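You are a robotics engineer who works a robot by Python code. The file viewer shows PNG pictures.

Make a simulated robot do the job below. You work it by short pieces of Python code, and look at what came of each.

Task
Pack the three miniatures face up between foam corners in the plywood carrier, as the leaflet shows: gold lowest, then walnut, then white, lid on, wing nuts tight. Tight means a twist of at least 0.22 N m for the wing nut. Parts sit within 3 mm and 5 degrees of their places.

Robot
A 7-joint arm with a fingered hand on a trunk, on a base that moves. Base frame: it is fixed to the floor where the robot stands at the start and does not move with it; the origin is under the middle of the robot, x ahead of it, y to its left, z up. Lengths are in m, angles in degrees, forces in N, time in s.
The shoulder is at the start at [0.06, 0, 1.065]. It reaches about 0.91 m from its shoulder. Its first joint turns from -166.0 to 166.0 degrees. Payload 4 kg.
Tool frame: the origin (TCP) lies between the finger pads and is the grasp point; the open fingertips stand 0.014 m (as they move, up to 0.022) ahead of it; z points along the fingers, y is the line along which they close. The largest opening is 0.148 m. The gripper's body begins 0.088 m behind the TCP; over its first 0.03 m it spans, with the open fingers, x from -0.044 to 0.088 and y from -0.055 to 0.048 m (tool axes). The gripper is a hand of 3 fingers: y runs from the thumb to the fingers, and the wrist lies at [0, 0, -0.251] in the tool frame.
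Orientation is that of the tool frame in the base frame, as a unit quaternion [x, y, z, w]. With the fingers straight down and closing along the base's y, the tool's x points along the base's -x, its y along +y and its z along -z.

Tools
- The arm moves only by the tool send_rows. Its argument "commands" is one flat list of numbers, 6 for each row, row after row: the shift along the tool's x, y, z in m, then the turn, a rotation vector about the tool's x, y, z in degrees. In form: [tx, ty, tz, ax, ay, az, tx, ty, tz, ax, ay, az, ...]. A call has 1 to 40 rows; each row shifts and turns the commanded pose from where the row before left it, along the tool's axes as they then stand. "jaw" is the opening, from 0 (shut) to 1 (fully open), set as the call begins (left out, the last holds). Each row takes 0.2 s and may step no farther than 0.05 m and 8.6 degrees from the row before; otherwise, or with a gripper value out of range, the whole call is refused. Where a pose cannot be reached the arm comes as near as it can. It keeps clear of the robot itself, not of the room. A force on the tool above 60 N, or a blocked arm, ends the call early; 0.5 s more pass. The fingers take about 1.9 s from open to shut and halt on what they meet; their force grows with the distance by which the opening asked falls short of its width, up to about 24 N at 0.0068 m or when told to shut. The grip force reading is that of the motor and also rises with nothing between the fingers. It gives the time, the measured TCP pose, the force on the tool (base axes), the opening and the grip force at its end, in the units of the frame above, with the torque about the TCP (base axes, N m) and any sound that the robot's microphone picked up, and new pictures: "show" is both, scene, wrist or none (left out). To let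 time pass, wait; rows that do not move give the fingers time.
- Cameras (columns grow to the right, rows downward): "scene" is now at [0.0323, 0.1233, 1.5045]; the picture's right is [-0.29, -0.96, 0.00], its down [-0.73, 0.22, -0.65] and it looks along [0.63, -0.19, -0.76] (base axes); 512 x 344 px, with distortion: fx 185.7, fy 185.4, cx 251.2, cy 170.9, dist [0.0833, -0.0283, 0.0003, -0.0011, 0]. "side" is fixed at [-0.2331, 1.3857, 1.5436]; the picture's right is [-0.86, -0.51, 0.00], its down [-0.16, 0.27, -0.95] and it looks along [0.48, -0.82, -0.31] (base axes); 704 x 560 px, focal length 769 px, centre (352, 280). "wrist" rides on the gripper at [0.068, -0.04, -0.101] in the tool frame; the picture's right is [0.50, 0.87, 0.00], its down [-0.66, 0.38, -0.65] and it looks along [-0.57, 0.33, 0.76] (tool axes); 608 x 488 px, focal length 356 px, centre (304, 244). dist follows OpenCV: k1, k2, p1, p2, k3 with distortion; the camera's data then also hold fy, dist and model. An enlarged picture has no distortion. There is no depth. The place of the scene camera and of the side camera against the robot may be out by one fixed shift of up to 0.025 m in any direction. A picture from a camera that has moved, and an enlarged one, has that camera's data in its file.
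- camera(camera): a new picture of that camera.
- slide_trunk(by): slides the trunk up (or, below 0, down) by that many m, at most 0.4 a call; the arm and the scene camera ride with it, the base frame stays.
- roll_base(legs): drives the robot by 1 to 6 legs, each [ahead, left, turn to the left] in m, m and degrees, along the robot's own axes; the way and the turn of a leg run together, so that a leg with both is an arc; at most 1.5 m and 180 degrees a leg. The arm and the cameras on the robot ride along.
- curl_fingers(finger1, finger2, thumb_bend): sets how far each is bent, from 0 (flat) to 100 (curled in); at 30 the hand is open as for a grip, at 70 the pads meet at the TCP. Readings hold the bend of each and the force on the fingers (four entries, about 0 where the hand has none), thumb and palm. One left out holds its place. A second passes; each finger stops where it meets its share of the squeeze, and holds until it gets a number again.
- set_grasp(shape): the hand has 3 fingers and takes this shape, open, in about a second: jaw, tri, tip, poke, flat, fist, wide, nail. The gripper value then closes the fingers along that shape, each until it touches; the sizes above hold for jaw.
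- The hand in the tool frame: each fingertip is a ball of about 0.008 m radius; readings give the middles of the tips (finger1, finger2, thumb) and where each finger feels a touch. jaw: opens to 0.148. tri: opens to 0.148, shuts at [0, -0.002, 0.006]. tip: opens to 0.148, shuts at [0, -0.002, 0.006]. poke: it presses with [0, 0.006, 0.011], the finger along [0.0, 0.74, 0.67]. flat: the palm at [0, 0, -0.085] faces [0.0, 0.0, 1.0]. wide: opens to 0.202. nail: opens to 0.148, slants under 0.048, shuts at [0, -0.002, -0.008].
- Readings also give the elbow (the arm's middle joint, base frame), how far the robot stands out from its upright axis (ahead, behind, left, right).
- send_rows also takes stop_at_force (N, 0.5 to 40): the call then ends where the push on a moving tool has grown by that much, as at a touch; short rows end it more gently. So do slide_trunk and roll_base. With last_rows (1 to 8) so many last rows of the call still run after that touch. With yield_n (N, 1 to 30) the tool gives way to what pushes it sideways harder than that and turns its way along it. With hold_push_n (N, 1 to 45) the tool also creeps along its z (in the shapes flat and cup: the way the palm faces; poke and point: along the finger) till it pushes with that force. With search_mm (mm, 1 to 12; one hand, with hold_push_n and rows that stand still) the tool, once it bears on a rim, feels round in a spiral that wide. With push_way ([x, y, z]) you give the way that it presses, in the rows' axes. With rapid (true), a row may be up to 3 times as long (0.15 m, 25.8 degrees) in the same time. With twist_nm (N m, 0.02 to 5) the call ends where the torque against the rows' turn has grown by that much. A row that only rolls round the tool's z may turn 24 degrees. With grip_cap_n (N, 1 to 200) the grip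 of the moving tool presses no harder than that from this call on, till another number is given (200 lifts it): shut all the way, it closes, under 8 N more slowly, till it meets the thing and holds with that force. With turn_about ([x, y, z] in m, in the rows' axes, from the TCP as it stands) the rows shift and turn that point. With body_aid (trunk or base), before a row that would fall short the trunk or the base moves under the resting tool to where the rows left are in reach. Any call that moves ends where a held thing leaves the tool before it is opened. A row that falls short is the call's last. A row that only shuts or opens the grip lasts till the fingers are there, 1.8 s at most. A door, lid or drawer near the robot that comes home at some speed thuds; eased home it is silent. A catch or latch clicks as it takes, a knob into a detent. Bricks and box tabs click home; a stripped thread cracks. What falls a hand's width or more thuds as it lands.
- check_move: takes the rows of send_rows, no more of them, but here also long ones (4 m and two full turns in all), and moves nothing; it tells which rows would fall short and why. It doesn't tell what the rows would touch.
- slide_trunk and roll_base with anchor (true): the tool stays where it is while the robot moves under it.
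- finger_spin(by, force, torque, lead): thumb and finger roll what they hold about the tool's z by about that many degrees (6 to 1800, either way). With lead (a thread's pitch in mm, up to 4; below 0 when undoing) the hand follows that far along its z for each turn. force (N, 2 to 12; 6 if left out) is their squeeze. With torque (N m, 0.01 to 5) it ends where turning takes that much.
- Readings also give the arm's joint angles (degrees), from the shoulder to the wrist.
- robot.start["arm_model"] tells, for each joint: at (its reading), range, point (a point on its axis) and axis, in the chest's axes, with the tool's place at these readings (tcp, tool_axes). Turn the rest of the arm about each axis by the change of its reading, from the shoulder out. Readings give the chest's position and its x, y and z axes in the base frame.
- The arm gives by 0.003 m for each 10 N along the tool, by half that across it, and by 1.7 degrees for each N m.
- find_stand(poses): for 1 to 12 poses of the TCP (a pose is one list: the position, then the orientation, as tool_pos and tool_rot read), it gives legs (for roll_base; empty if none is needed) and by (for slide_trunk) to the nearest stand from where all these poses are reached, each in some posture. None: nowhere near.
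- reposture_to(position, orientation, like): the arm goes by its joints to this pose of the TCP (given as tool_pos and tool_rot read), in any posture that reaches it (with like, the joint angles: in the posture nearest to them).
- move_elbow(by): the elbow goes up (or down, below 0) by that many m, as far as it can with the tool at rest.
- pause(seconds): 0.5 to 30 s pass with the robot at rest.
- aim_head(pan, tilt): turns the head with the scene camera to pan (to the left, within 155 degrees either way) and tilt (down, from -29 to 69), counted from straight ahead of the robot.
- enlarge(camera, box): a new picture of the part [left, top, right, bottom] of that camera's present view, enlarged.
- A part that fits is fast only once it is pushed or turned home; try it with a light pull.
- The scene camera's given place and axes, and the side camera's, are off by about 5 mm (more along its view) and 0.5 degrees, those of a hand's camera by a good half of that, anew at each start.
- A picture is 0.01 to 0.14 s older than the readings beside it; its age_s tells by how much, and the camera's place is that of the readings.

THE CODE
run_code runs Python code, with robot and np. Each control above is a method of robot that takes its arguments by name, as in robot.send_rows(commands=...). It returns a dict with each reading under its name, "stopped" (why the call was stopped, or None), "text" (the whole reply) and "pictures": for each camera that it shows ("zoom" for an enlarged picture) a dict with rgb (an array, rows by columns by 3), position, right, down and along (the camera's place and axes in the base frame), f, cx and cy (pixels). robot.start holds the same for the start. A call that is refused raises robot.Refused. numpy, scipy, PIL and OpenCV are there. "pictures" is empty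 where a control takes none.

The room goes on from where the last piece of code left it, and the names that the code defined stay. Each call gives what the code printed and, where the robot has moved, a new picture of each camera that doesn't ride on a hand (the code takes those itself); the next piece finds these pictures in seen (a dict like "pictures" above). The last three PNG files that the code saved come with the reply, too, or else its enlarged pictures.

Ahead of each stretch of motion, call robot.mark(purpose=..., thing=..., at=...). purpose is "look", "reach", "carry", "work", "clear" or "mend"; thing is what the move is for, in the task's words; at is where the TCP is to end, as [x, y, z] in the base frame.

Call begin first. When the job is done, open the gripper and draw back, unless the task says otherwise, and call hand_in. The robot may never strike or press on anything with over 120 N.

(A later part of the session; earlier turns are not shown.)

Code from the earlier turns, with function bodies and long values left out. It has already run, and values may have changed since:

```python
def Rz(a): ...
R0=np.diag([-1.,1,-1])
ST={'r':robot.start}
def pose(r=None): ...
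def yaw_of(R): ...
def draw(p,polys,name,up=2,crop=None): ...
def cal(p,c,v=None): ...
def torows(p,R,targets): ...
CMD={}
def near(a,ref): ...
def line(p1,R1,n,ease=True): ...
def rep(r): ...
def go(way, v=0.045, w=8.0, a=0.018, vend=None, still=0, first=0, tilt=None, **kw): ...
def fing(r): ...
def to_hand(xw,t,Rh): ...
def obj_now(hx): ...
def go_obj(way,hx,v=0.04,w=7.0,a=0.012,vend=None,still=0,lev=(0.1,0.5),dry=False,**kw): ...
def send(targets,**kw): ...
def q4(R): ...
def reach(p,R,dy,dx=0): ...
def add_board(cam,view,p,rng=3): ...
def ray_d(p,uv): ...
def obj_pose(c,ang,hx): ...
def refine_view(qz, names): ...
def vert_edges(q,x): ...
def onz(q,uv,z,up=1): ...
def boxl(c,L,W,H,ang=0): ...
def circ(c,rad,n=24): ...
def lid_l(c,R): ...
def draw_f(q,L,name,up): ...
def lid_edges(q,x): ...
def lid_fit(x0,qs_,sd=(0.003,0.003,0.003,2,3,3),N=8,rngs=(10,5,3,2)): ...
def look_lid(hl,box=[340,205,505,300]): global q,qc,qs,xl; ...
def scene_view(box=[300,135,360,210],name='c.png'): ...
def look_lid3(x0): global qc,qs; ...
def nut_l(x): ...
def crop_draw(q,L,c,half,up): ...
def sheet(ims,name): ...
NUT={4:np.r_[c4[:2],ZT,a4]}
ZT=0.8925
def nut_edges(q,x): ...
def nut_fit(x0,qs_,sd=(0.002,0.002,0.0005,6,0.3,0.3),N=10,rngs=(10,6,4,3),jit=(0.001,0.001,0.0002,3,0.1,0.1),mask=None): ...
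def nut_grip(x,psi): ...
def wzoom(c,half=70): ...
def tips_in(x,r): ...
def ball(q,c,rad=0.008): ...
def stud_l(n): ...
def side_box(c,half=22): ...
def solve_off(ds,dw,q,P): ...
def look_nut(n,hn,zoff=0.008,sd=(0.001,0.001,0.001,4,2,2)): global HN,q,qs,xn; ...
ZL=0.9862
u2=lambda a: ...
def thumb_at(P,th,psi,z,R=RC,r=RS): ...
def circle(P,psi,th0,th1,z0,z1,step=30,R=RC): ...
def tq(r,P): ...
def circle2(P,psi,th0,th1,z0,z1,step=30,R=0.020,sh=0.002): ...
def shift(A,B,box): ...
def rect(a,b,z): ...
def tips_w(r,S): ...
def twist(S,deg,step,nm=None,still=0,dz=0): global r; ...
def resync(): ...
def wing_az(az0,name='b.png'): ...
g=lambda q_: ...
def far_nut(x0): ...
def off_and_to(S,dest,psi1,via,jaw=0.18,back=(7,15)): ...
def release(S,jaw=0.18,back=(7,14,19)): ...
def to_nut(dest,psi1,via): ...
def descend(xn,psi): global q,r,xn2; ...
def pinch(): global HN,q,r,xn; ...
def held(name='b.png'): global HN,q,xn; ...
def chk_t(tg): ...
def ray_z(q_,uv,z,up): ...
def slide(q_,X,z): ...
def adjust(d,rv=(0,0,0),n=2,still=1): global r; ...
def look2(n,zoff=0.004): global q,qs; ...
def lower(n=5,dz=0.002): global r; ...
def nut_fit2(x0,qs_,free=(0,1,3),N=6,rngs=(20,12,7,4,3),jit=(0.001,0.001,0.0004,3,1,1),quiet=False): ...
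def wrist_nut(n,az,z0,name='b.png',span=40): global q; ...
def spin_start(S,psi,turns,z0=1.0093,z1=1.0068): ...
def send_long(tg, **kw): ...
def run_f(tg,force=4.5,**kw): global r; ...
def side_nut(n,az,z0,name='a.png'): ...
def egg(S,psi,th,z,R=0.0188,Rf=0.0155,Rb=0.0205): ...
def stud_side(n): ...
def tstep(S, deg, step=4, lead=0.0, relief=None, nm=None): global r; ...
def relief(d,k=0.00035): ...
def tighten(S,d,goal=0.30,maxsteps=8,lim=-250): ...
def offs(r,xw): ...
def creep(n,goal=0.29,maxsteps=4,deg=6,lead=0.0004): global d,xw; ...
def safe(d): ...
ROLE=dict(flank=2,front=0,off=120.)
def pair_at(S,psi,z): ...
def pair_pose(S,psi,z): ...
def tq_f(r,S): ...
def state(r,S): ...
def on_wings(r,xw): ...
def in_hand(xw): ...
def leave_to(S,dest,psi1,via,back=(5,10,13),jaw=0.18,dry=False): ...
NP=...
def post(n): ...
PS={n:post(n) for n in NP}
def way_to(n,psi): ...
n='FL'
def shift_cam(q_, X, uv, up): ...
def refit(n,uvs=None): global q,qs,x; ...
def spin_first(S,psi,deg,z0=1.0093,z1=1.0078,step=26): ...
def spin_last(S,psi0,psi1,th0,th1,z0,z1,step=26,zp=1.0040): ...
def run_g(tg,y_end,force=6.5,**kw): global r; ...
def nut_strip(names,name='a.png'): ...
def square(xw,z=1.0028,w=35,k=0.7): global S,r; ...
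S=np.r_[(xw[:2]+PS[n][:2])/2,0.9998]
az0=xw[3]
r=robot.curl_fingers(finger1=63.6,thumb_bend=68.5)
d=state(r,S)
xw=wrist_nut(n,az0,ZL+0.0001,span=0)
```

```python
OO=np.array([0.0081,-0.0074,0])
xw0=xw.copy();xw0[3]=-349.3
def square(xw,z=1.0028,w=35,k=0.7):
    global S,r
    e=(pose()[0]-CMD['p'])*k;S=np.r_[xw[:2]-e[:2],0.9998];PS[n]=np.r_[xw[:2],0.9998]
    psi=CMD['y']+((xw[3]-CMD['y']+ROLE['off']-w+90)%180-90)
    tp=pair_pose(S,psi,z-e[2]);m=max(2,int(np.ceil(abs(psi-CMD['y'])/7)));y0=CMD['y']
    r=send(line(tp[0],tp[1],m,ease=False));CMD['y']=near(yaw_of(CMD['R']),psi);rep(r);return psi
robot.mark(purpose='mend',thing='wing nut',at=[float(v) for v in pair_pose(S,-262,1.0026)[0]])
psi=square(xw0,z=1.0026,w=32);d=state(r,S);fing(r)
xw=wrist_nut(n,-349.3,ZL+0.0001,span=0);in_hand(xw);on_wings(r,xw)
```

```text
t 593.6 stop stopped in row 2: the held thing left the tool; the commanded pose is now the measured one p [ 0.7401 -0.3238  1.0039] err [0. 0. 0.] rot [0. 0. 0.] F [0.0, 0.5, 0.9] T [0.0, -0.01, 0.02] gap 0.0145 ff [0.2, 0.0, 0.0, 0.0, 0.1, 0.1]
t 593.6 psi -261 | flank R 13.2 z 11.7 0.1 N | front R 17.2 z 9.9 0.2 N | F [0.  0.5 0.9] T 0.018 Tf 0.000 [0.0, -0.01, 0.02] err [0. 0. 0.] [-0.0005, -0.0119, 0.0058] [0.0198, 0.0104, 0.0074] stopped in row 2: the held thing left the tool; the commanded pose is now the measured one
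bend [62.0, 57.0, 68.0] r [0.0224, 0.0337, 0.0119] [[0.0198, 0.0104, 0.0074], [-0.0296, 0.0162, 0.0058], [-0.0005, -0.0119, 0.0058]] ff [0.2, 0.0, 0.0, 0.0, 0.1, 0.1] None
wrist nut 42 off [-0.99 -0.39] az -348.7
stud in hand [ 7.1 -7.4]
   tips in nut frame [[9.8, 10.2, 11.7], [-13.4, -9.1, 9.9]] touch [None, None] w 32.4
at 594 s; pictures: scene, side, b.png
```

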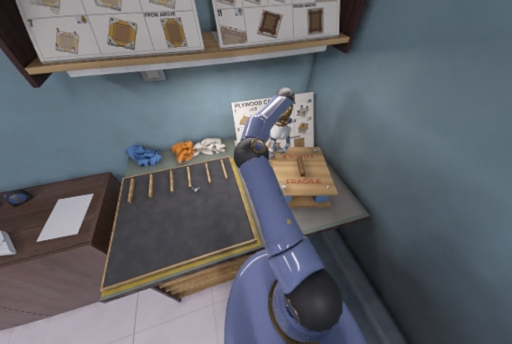

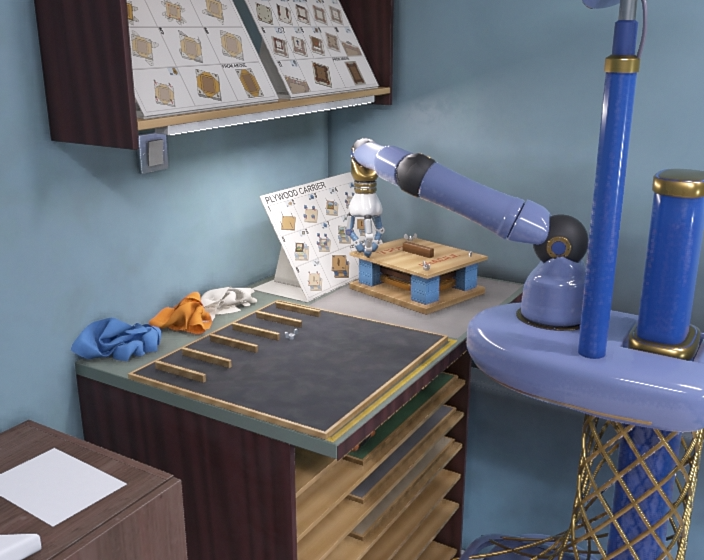

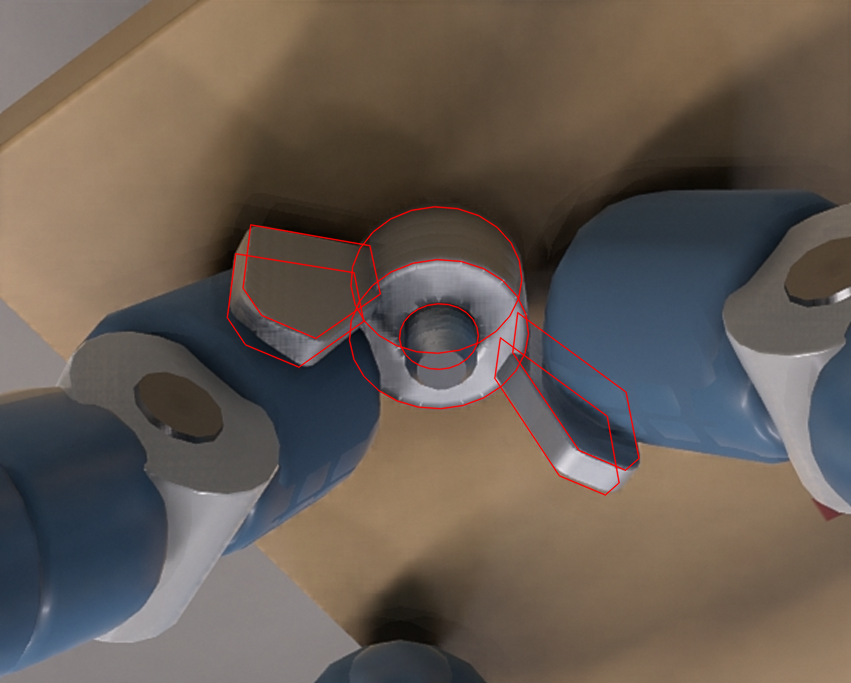

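```python
S=np.r_[(xw[:2]+PS[n][:2])/2,0.9998];PS[n]=S.copy();az0=xw[3]
robot.mark(purpose='work',thing='wing nut',at=[float(v) for v in pair_pose(S,-273,1.003)[0]])
d=tstep(S,12,3,relief=np.array([0,0,-0.0007]));fing(r)
xw=wrist_nut(n,az0-1,ZL+0.0001,span=0);in_hand(xw);on_wings(r,xw)
```

```text
t 595.2 psi -273 | flank R 13.5 z 11.4 0.7 N | front R 15.5 z 11.0 2.2 N | F [0.67 0.1  2.91] T 0.045 Tf 0.039 [0.01, -0.03, 0.04] err [-0.2 -0.   0.4] [-0.0005, -0.0119, 0.0058] [0.0181, 0.0099, 0.0061] 
bend [63.0, 57.0, 68.0] r [0.0206, 0.0337, 0.0119] [[0.0181, 0.0099, 0.0061], [-0.0296, 0.0162, 0.0058], [-0.0005, -0.0119, 0.0058]] ff [2.2, 0.1, 0.0, 0.1, 0.7, 0.0] [[0.0143, 0.0107, 0.0046], None, [0.0053, -0.0112, 0.0029]]
wrist nut 36 off [-0.03  0.09] az -351.0
stud in hand [ 7.6 -6.8]
   tips in nut frame [[10.6, 8.3, 11.4], [-14.6, -5.3, 11.0]] touch [[8.8, 2.7, 14.1], [-14.6, -1.5, 12.6]] w 42.1
at 595 s; pictures: scene, side, b.png
```

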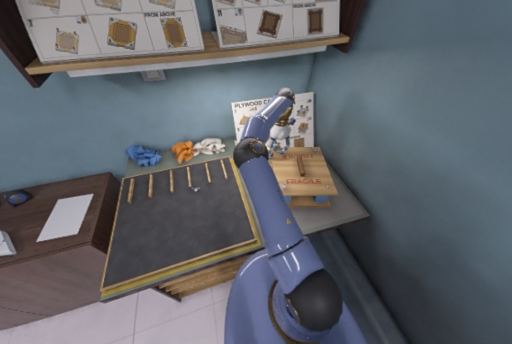

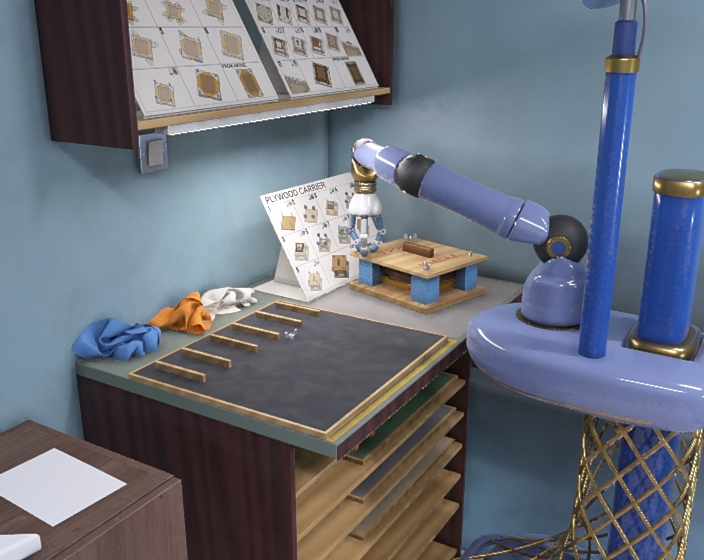

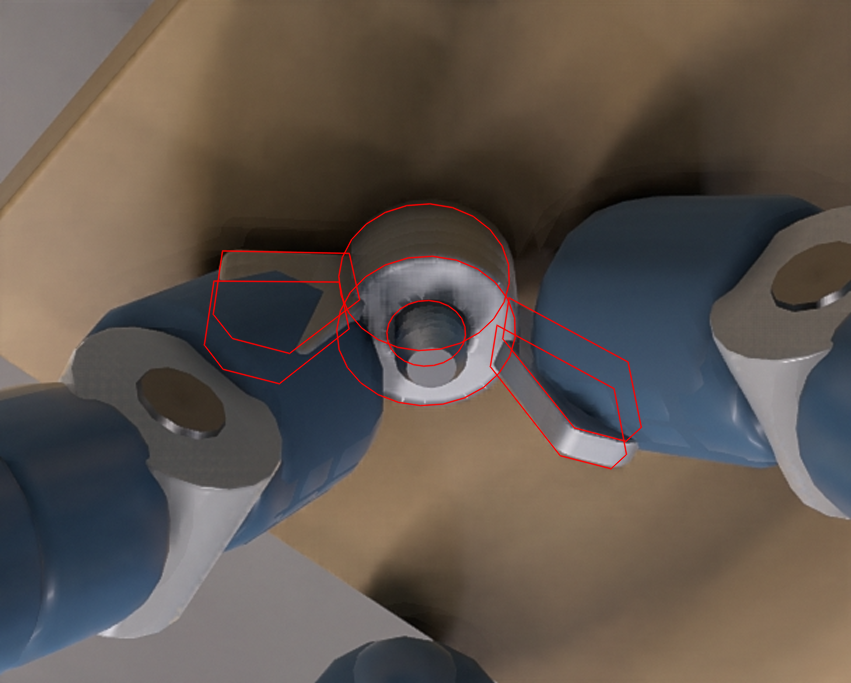

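```python
az0=xw[3]
d=tstep(S,5,2.5);fing(r);print(r['ft_force'],r['mean force'] if 'mean force' in r else '')
xw=wrist_nut(n,az0-1,ZL+0.0001,span=0);in_hand(xw);on_wings(r,xw)
```

```text
t 596.4 psi -278 | flank R 13.0 z 9.8 0.1 N | front R 17.3 z 9.3 2.1 N | F [ 1.14 -0.07  2.51] T 0.062 Tf 0.033 [-0.01, 0.02, 0.06] err [0. 0. 0.] [-0.0005, -0.0119, 0.0059] [0.0198, 0.0103, 0.0061] stopped in row 4: the held thing left the tool; the commanded pose is now the measured one
bend [63.0, 57.0, 67.0] r [0.0223, 0.0337, 0.0119] [[0.0198, 0.0103, 0.0061], [-0.0296, 0.0162, 0.0058], [-0.0005, -0.0119, 0.0059]] ff [2.1, 0.1, 0.0, 0.1, 0.1, 0.0] [[0.0162, 0.0107, 0.0058], None, None]
[0.2, -1.7, -0.8] [1.14, -0.07, 2.51]
wrist nut 31 off [ 0.5  -0.73] az -354.6
stud in hand [ 8.7 -6.6]
   tips in nut frame [[9.9, 8.6, 9.8], [-16.5, -5.8, 9.3]] touch [None, [-16.0, -2.3, 9.8]] w 43.7
at 596 s; pictures: scene, side, b.png
```

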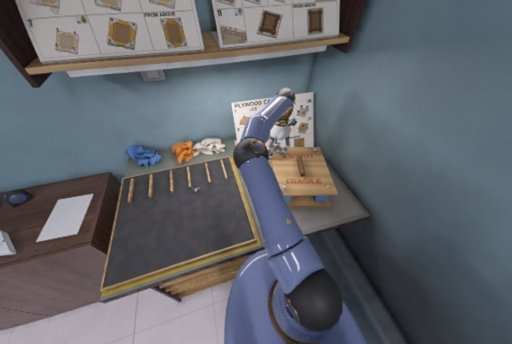

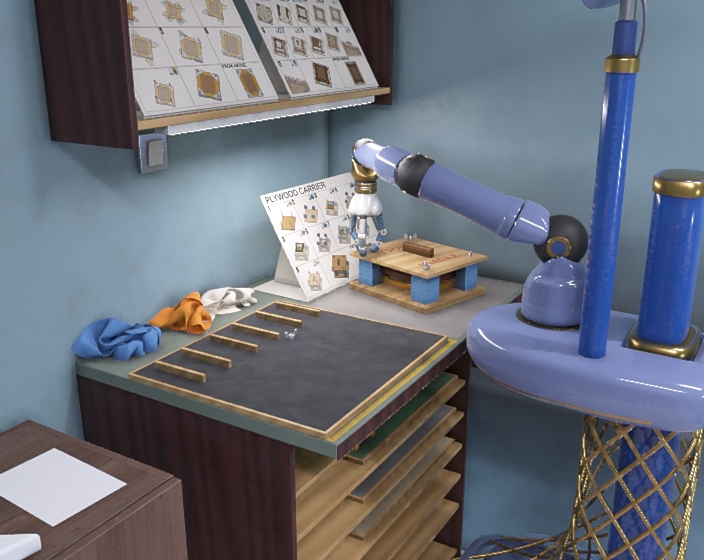

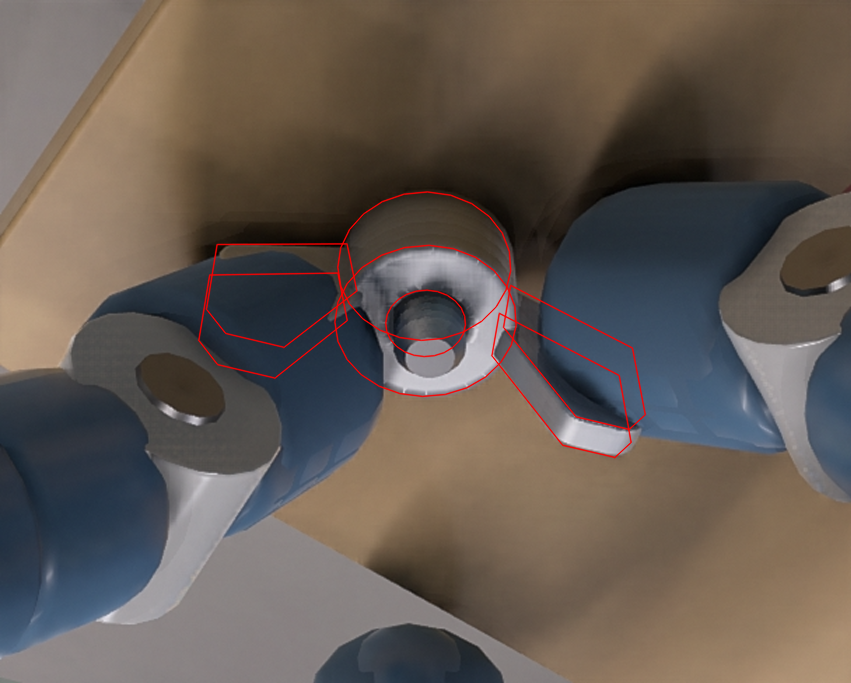

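```python
S=np.r_[(xw[:2]+PS[n][:2])/2,0.9998];PS[n]=S.copy();az0=xw[3]
d=tstep(S,24,4,relief=np.array([0,0,0.0006]),nm=0.24);fing(r);print(r['ft_force'],r.get('mean force'))
xw=wrist_nut(n,CMD['y']-75,ZL+0.0001,span=10);in_hand(xw);on_wings(r,xw)
```

```text
t 598.4 psi -294 | flank R 13.7 z 12.5 7.6 N | front R 16.6 z 10.3 6.4 N | F [-1.4  1.7  0.4] T 0.229 Tf 0.220 [0.01, 0.04, 0.21] err [0. 0. 0.] [0.0001, -0.0111, 0.0052] [0.0217, 0.0094, 0.0069] stopped in row 5: the torque grew by the amount asked; the commanded pose is now the measured one
bend [61.0, 57.0, 68.0] r [0.0236, 0.0337, 0.0111] [[0.0217, 0.0094, 0.0069], [-0.0296, 0.0162, 0.0058], [0.0001, -0.0111, 0.0052]] ff [6.4, 0.0, 0.0, 0.0, 7.6, 0.1] [[0.0201, 0.0099, 0.0073], None, [0.0045, -0.0175, 0.0071]]
[-1.4, 1.7, 0.4] None
wrist nut 34 off [0.27 1.02] az -360.6
stud in hand [ 8.4 -7.3]
   tips in nut frame [[11.0, 6.8, 12.5], [-16.4, -4.9, 10.3]] touch [[15.1, 0.3, 10.4], [-16.2, -3.2, 9.9]] w 53.2
at 598 s; pictures: scene, side, b.png
```

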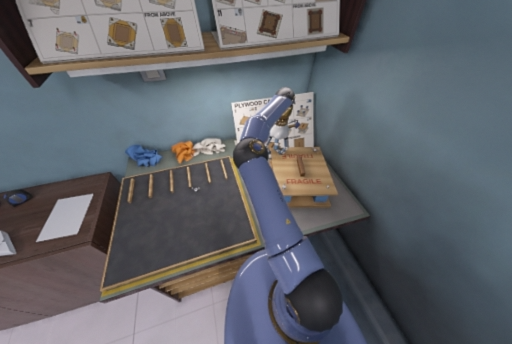

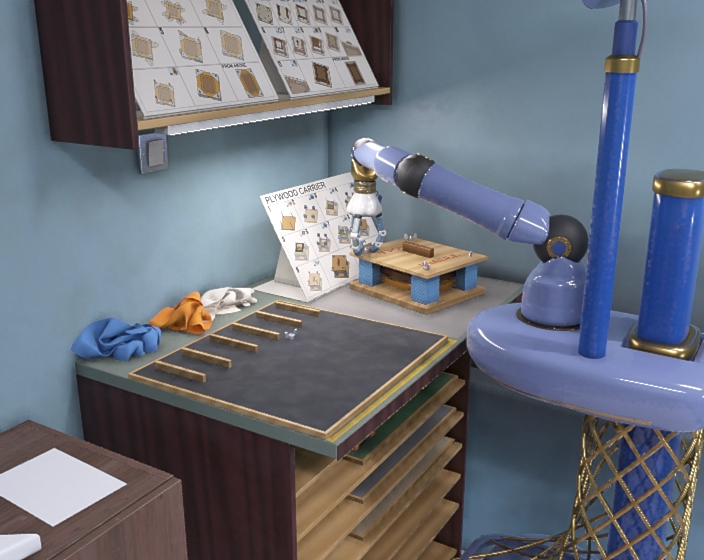

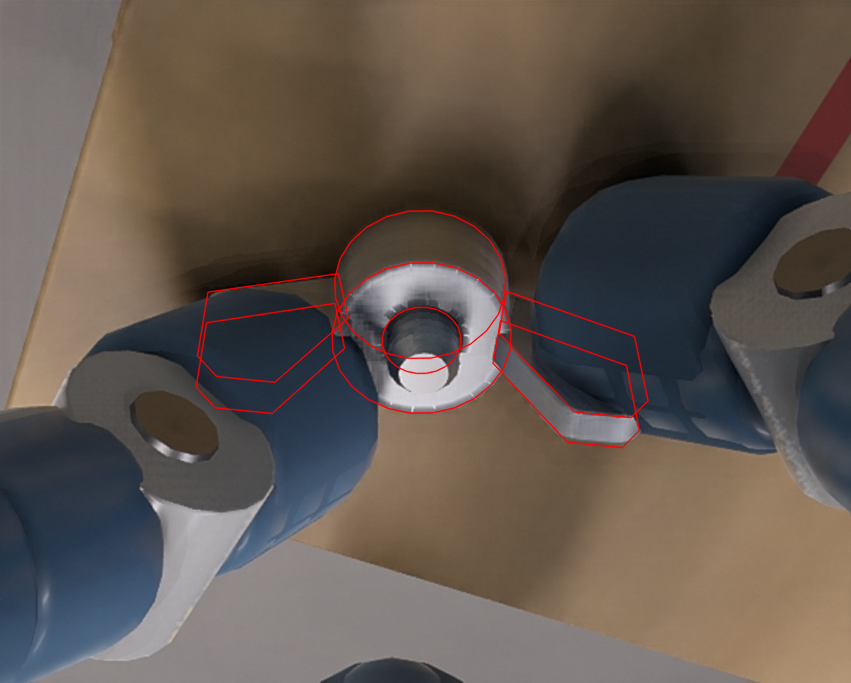

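```python
S=np.r_[(xw[:2]+PS[n][:2])/2,0.9998];PS[n]=S.copy();az0=xw[3]
d=tstep(S,4,2);fing(r);print(r['ft_force'],r.get('mean force'))
xw=wrist_nut(n,az0-1,ZL+0.0001,span=0);in_hand(xw);on_wings(r,xw)
```

```text
t 599.2 psi -298 | flank R 13.5 z 13.1 11.6 N | front R 17.6 z 10.9 8.2 N | F [-0.55  3.24 -1.85] T 0.321 Tf 0.313 [0.06, 0.03, 0.32] err [0.3 0.2 0.6] [-0.0003, -0.01, 0.0052] [0.023, 0.0098, 0.0069] 
bend [61.0, 57.0, 68.0] r [0.025, 0.0337, 0.01] [[0.023, 0.0098, 0.0069], [-0.0296, 0.0162, 0.0058], [-0.0003, -0.01, 0.0052]] ff [8.2, 0.0, 0.1, 0.0, 11.6, 0.0] [[0.0209, 0.0102, 0.0072], None, [0.0043, -0.017, 0.0074]]
[0.5, 3.3, -1.7] [-0.55, 3.24, -1.85]
wrist nut 34 off [ 0.22 -0.15] az -360.8
stud in hand [ 9.  -7.9]
   tips in nut frame [[10.9, 7.8, 13.1], [-17.3, -4.0, 10.9]] touch [[15.0, 0.6, 10.6], [-16.7, -1.9, 10.7]] w 57.0
at 599 s; pictures: scene, side, b.png
```

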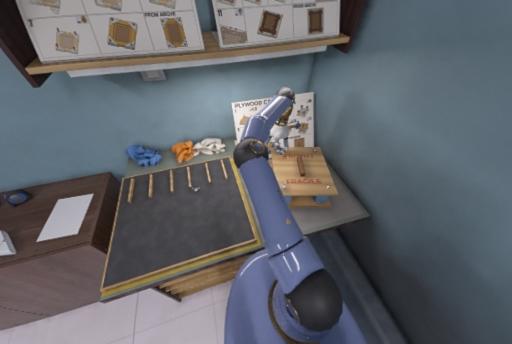

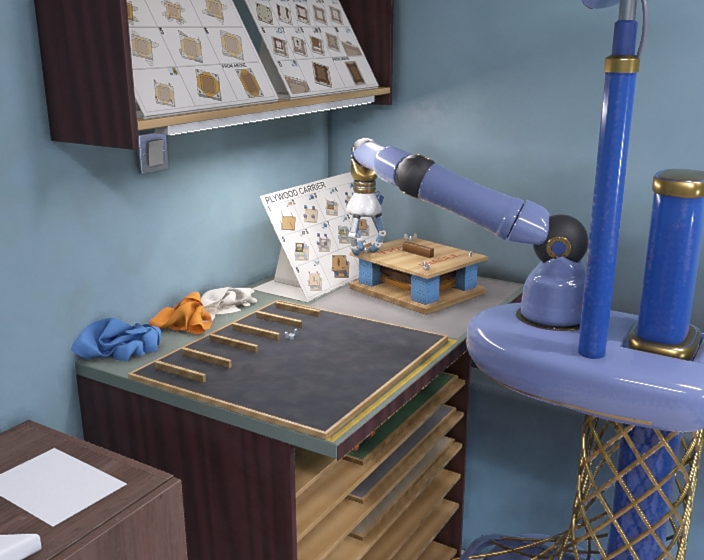

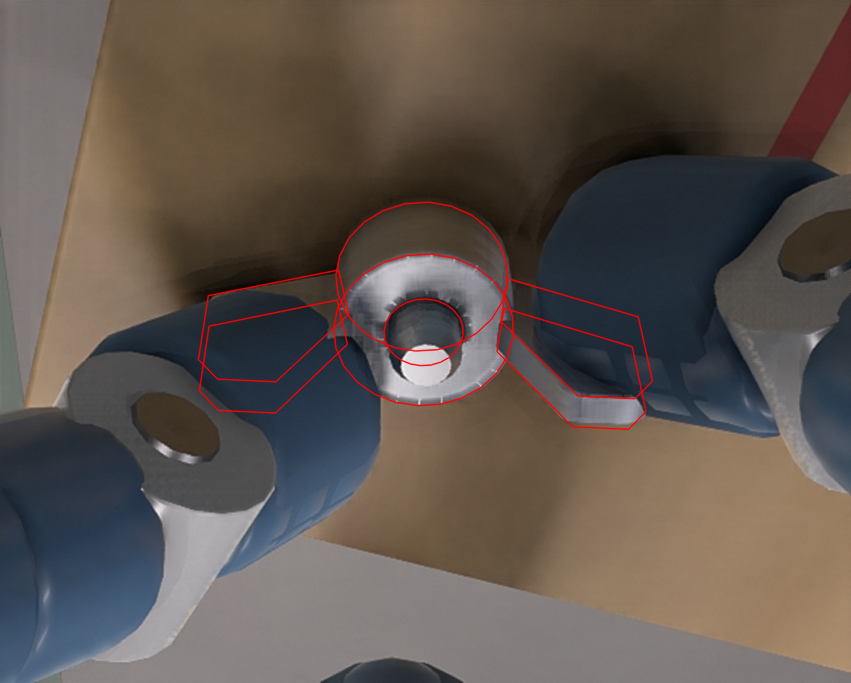

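```python
qc=cal(robot.enlarge(camera='scene',box=[160,152,240,212])['pictures']['zoom'],'scene')
psi=-136.4;g_=nut_grip(NUT[1],psi)
F_=[circ(g_+0.0215*u2(psi+a)-[0,0,0.006],0.0095) for a in(150,30,270)]
draw(qc,nut_l(NUT[1])+F_,'a.png',2)
qs=cal(robot.enlarge(camera='side',box=side_box(np.r_[NUT[1][:2],0.9],36))['pictures']['zoom'],'side','side0');draw(qs,nut_l(NUT[1])+F_,'b.png',1.5)
print(g_)
```

```text
[0.6985 0.0639 0.9105]
at 599 s; pictures: a.png, b.png
```

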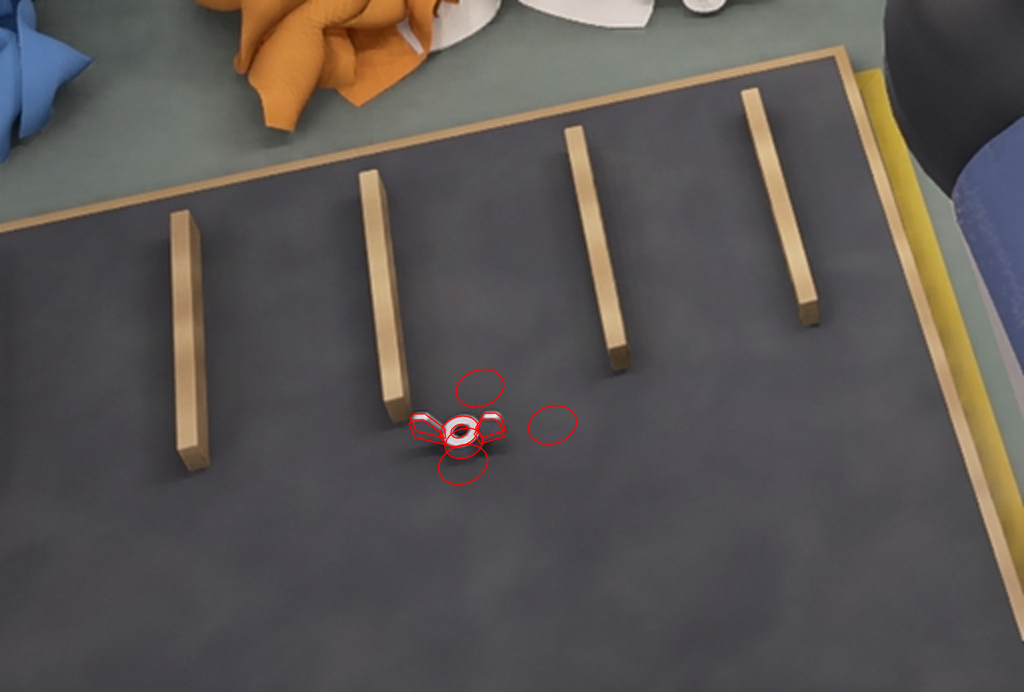

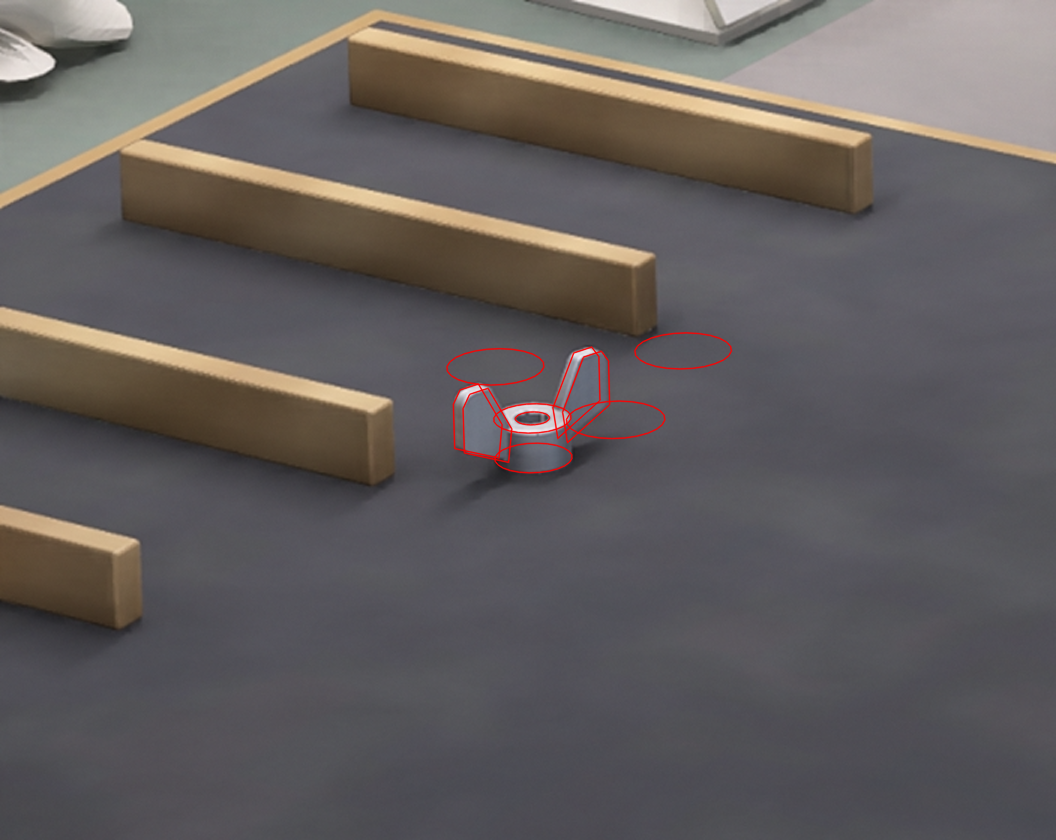

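```python
dest=g_+[0,0,0.03]
y0=CMD['y'];p0=CMD['p'].copy();S0=np.r_[S[:2],0];R_0=CMD['R'].copy()
robot.mark(purpose='clear',thing='wing nut',at=[float(p0[0]),float(p0[1]),1.045])
r=send([(S0+Rz(b)@(p0-S0),Rz(b)@R_0) for b in(7,14)]);CMD['y']=near(yaw_of(CMD['R']),y0+14);rep(r)
r=leave_to(S,dest,psi,[((0.715,-0.12,1.045),0.6,0.1)],back=(6,11,14))
CMD['y']=psi
q=cal(wzoom(np.r_[NUT[1][:2],0.9],80),'wrist')
sc,xn=nut_fit2(np.r_[NUT[1][:2],ZT,NUT[1][3]],[q],N=6);print(sc,np.round(xn*[1000,1000,1000,1,1,1],1));draw(q,nut_l(xn),'b.png',1.4)
qs=cal(robot.enlarge(camera='side',box=[335,205,495,320])['pictures']['zoom'],'side','side0');draw(qs,sum([stud_l(m) for m in NP],[]),'c.png',1.8)
```

```text
t 600.1 stop None p [ 0.7432 -0.3229  1.0058] err [-0.8 -1.6  1.8] rot [ 0.03 -0.02 -0.07] F [0.0, -1.3, -1.2] T [0.02, -0.01, 0.06] gap 0.017 ff [2.0, 0.0, 0.0, 0.0, 0.3, 0.0]
26 every row is in reach
t 601.1 stop None p [ 0.7416 -0.3214  1.0062] err [0.4 0.5 0.2] rot [ 0.1  -0.09 -0.26] F [0.4, -0.4, -0.4] T [0.02, -0.03, 0.02] gap 0.026 ff [0.3, 0.1, 0.0, 0.0, 0.1, 0.0]
bend [63.0, 63.0, 63.0] r [0.0215, 0.0219, 0.0213] [[0.0183, 0.0113, 0.0054], [-0.0195, 0.0099, 0.0066], [-0.0006, -0.0213, 0.006]] ff [0.3, 0.1, 0.0, 0.0, 0.1, 0.0] None
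t 606.1 stop None p [0.7009 0.0637 0.9404] err [ 2.4 -0.2 -0.1] rot [-0.06 -0.15 -0.32] F [-0.6, 0.9, -0.9] T [0.0, -0.01, 0.0] gap 0.0259 ff [0.0, 0.0, 0.0, 0.1, 0.0, 0.1]
bend [62.0, 63.0, 63.0] r [0.022, 0.0219, 0.0213] [[0.0189, 0.0112, 0.0059], [-0.0195, 0.0099, 0.0066], [-0.0006, -0.0213, 0.006]] ff [0.0, 0.0, 0.0, 0.1, 0.0, 0.1] None
86.1008438958553 [704.3  78.2 892.5  74.1   0.    0. ]
at 606 s; pictures: scene, side, b.png, c.png
```

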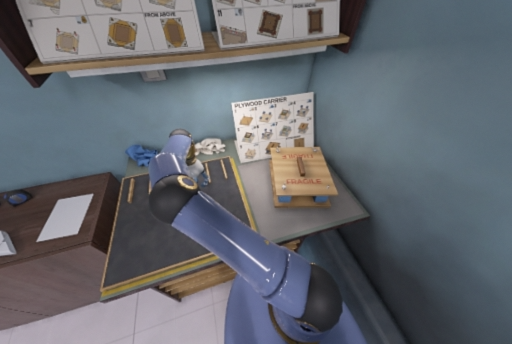

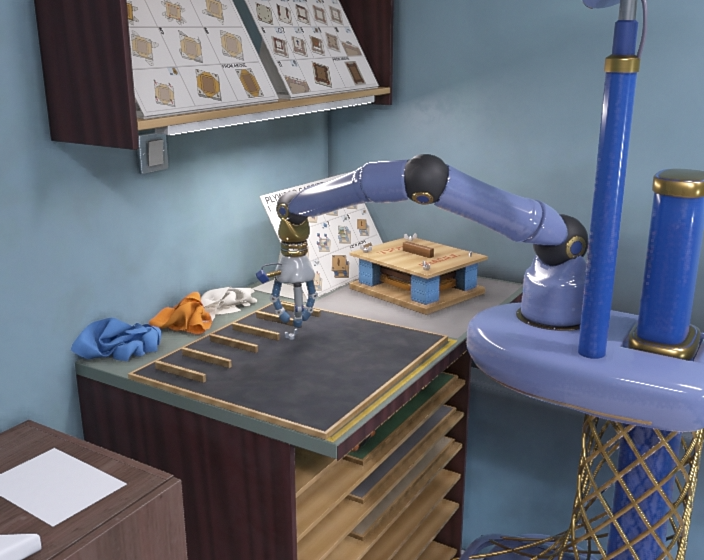

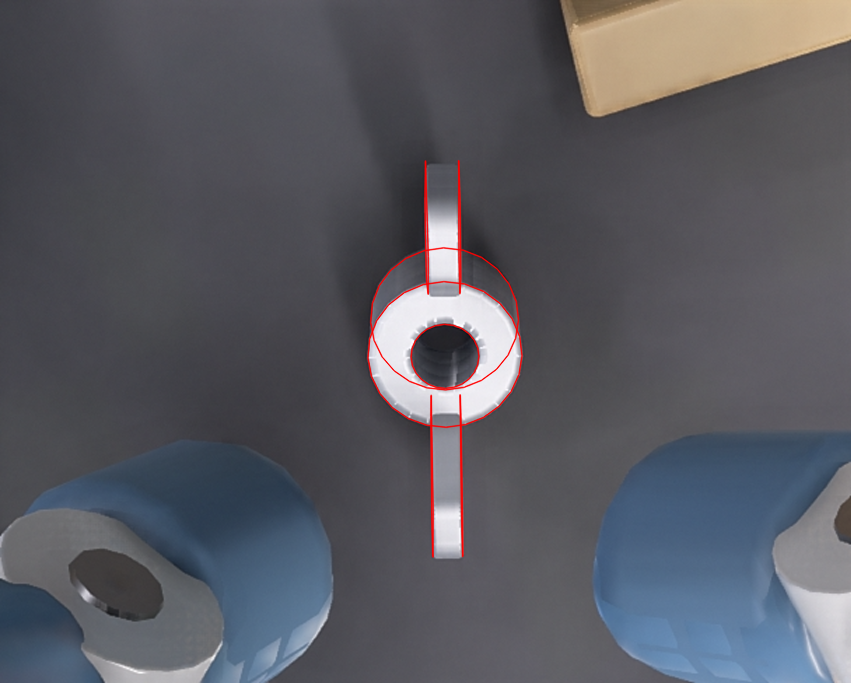

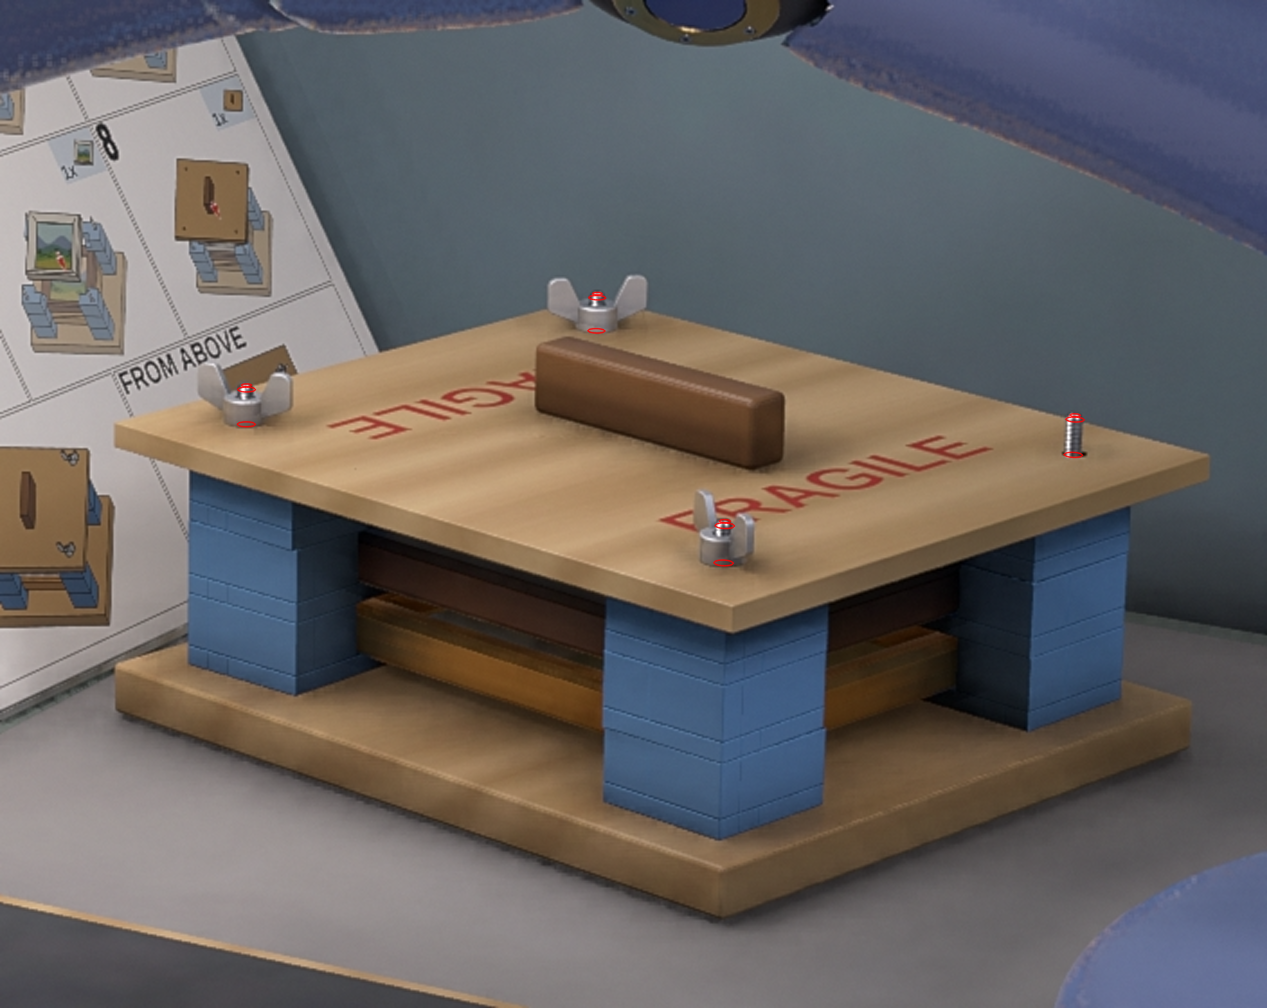

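```python
zc=CMD['p'][2];resync();CMD['p'][2]=zc
psi=xn[3]-210
g_=nut_grip(np.r_[xn[:2],ZT-0.0006],psi)+[0.0002,0.0006,0]
robot.mark(purpose='reach',thing='wing nut',at=[float(v) for v in g_])
r=go([(*g_,psi)],a=0.008,still=2)
q=cal(wzoom(xn[:3]+[0,0,0.008],80),'wrist');sc,xn2=nut_fit2(xn[:4],[q],N=6);draw(q,nut_l(xn2),'b.png',1.4)
p,R=pose();print(sc,'in hand',np.round(to_hand(xn2,p,R@R0)*[1000,1000,1000,1,1,1],1));print(tips_in(xn2,r))
```

```text
t 607.4 stop None p [0.6994 0.0643 0.9095] err [-0.6  1.3 -0.4] rot [0.   0.   0.23] F [0.0, 0.1, -0.5] T [0.02, 0.0, 0.0] gap 0.0259 ff [0.1, 0.0, 0.1, 0.0, 0.1, 0.0]
69.46683674990825 in hand [ -13.4   -7.9  -17.  -150.2    0.     0. ]
[[ -4.7 -19.3  11.1]
 [-37.4   1.   10.4]
 [ -5.4  18.6  11. ]]
at 607 s; pictures: scene, side, b.png
```

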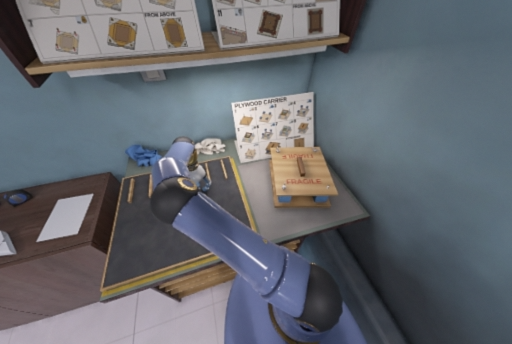

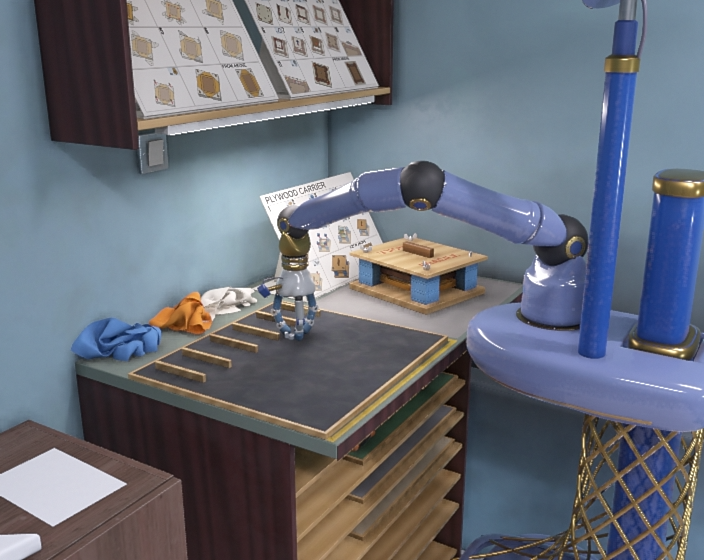

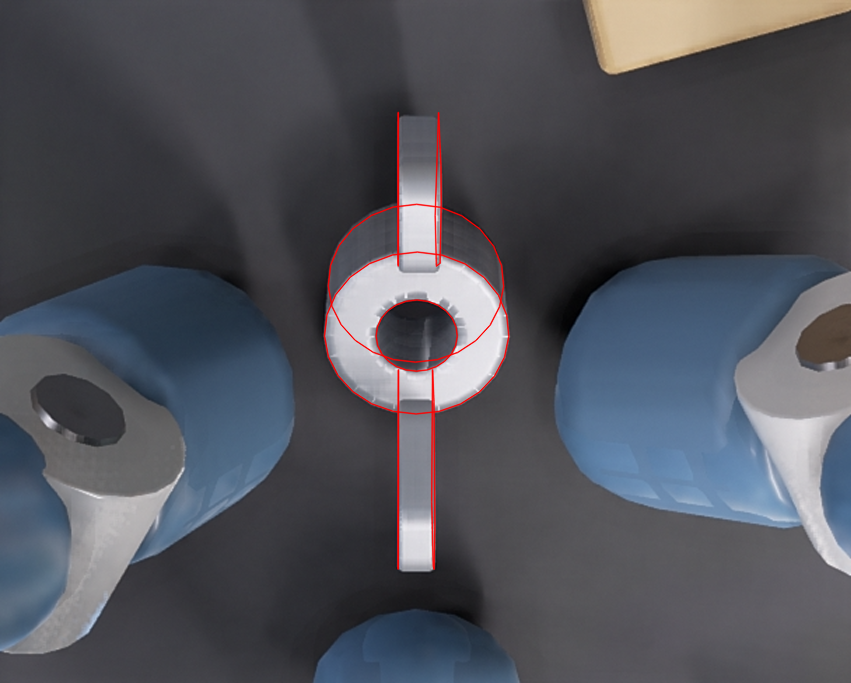

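```python
r=robot.curl_fingers(finger1=72.8,finger2=71.0,thumb_bend=72.4);ST['r']=r;rep(r);fing(r)
p,R=pose();x0=np.r_[(p+R@R0@[-0.0138,-0.0076,0])[:2],ZT,CMD['y']+33]
q=cal(wzoom(x0[:3]+[0,0,0.008],80),'wrist');sc,xn=nut_fit2(x0,[q],N=8,jit=(0.001,0.001,0.0004,4,1,1));draw(q,nut_l(xn),'b.png',1.4)
HN=to_hand(xn,p,R@R0);print(sc,'in hand',np.round(HN*[1000,1000,1000,1,1,1],1));print(tips_in(xn,r))
n='NR';psi=-150
def way_to(n,psi):
    c,Ro=obj_now(HN);y0=CMD['y']+HN[3];y1=psi+HN[3];P=post(n)
    return [(c[0],c[1],c[2]+0.07,y0,0.03),(c[0]+0.35*(P[0]-c[0]),c[1]+0.35*(P[1]-c[1]),1.04,y0+0.4*(y1-y0),0.08),(P[0],P[1],1.04,y1,0.025),(P[0],P[1],P[2]+0.008,y1)]
go_obj(way_to(n,psi),HN,still=2,dry=True)
S=post(n)
pp=[(np.array([0.62,-0.15,1.06]),-145),(np.r_[S[:2],1.03],-150)]+[egg(S,y,t,1.005) for y in(-150,-100,-45) for t in(0,-90,-180,-270)]+[pair_pose(S,y,1.003) for y in(-45,-100,-160,-220,-280)]
print(robot.check_move(commands=torows(CMD['p'],CMD['R'],pp))['text'][:500])
```

```text
t 608.7 stop None p [0.6995 0.0643 0.9099] err [-0.5  1.3  0. ] rot [0.   0.   0.23] F [0.7, 0.0, -0.4] T [0.0, -0.03, 0.03] gap 0.0007 ff [2.7, 0.0, 0.0, 0.0, 3.6, 0.1]
bend [68.0, 69.0, 71.0] r [0.0123, 0.0103, 0.0052] [[0.0107, 0.0061, 0.0062], [-0.0085, 0.0059, 0.0059], [0.0002, -0.0052, 0.0053]] ff [2.7, 0.0, 0.0, 0.0, 3.6, 0.1] [[0.006, 0.0007, 0.0063], None, [0.0017, -0.0019, 0.0061]]
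49.21176203320103 in hand [-13.7  -6.8 -17.4  38.2   0.    0. ]
[[10.3  8.3 11.2]
 [25.3 -3.7 11.5]
 [11.6 -7.  12.1]]
22 every row is in reach
fingertips at the last pose, as now bent (base frame): [[0.493, -0.456, 1.02], [0.476, -0.464, 1.02], [0.478, -0.45, 1.021]]
every row is in reach
fingertips at the last pose, as now bent (base frame): [[0.48, -0.441, 0.998], [0.484, -0.422, 0.998], [0.493, -0.433, 0.999]]
at 609 s; pictures: scene, side, b.png
```

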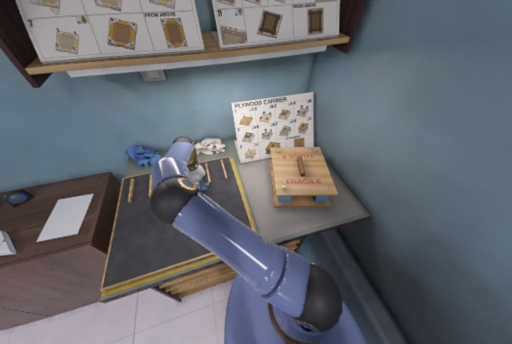

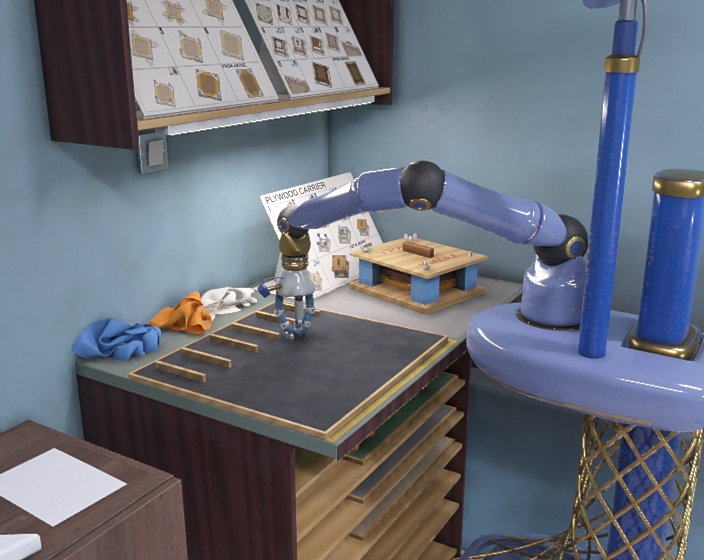

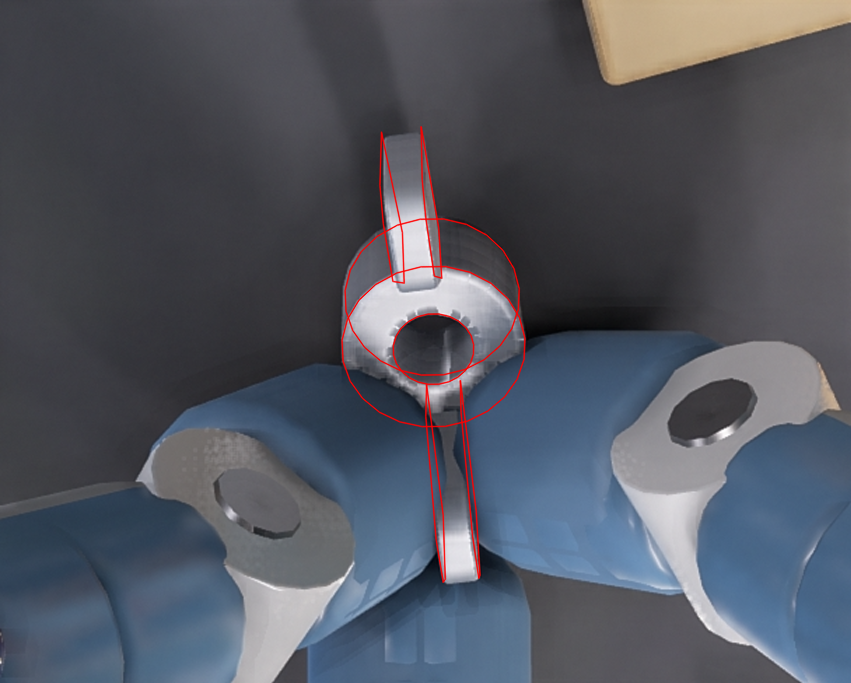

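```python
HN[4:]=[-4,-0.7];HN[:3]=[-0.0138,-0.0070,-0.0172];HN[3]=37
robot.mark(purpose='carry',thing='wing nut',at=[float(v) for v in post(n)-Rz(psi)@HN[:3]-[0,0,0.009]])
r=go_obj(way_to(n,psi),HN,still=2);fing(r);CMD['y']=near(yaw_of(CMD['R']),psi)
xm=look2(n)
```

```text
t 613.6 stop None p [ 0.4798 -0.4546  1.0257] err [ 0.9 -0.2  0.4] rot [-0.02  0.11  0.15] F [-0.4, -0.5, -0.4] T [0.0, 0.01, 0.02] gap 0.0 ff [3.4, 0.0, 0.0, 0.1, 5.4, 0.0]
bend [68.0, 69.0, 70.0] r [0.0108, 0.0096, 0.0039] [[0.0087, 0.0064, 0.0061], [-0.0081, 0.0052, 0.0052], [-0.0002, -0.0039, 0.0049]] ff [3.4, 0.0, 0.0, 0.1, 5.4, 0.0] [[0.0067, 0.0023, 0.0064], None, [0.0014, 0.0002, 0.0055]]
readings [ 0.9 -0.2  8.4]
px/mm side 8.96
at 614 s; pictures: scene, side, a.png, b.png
```

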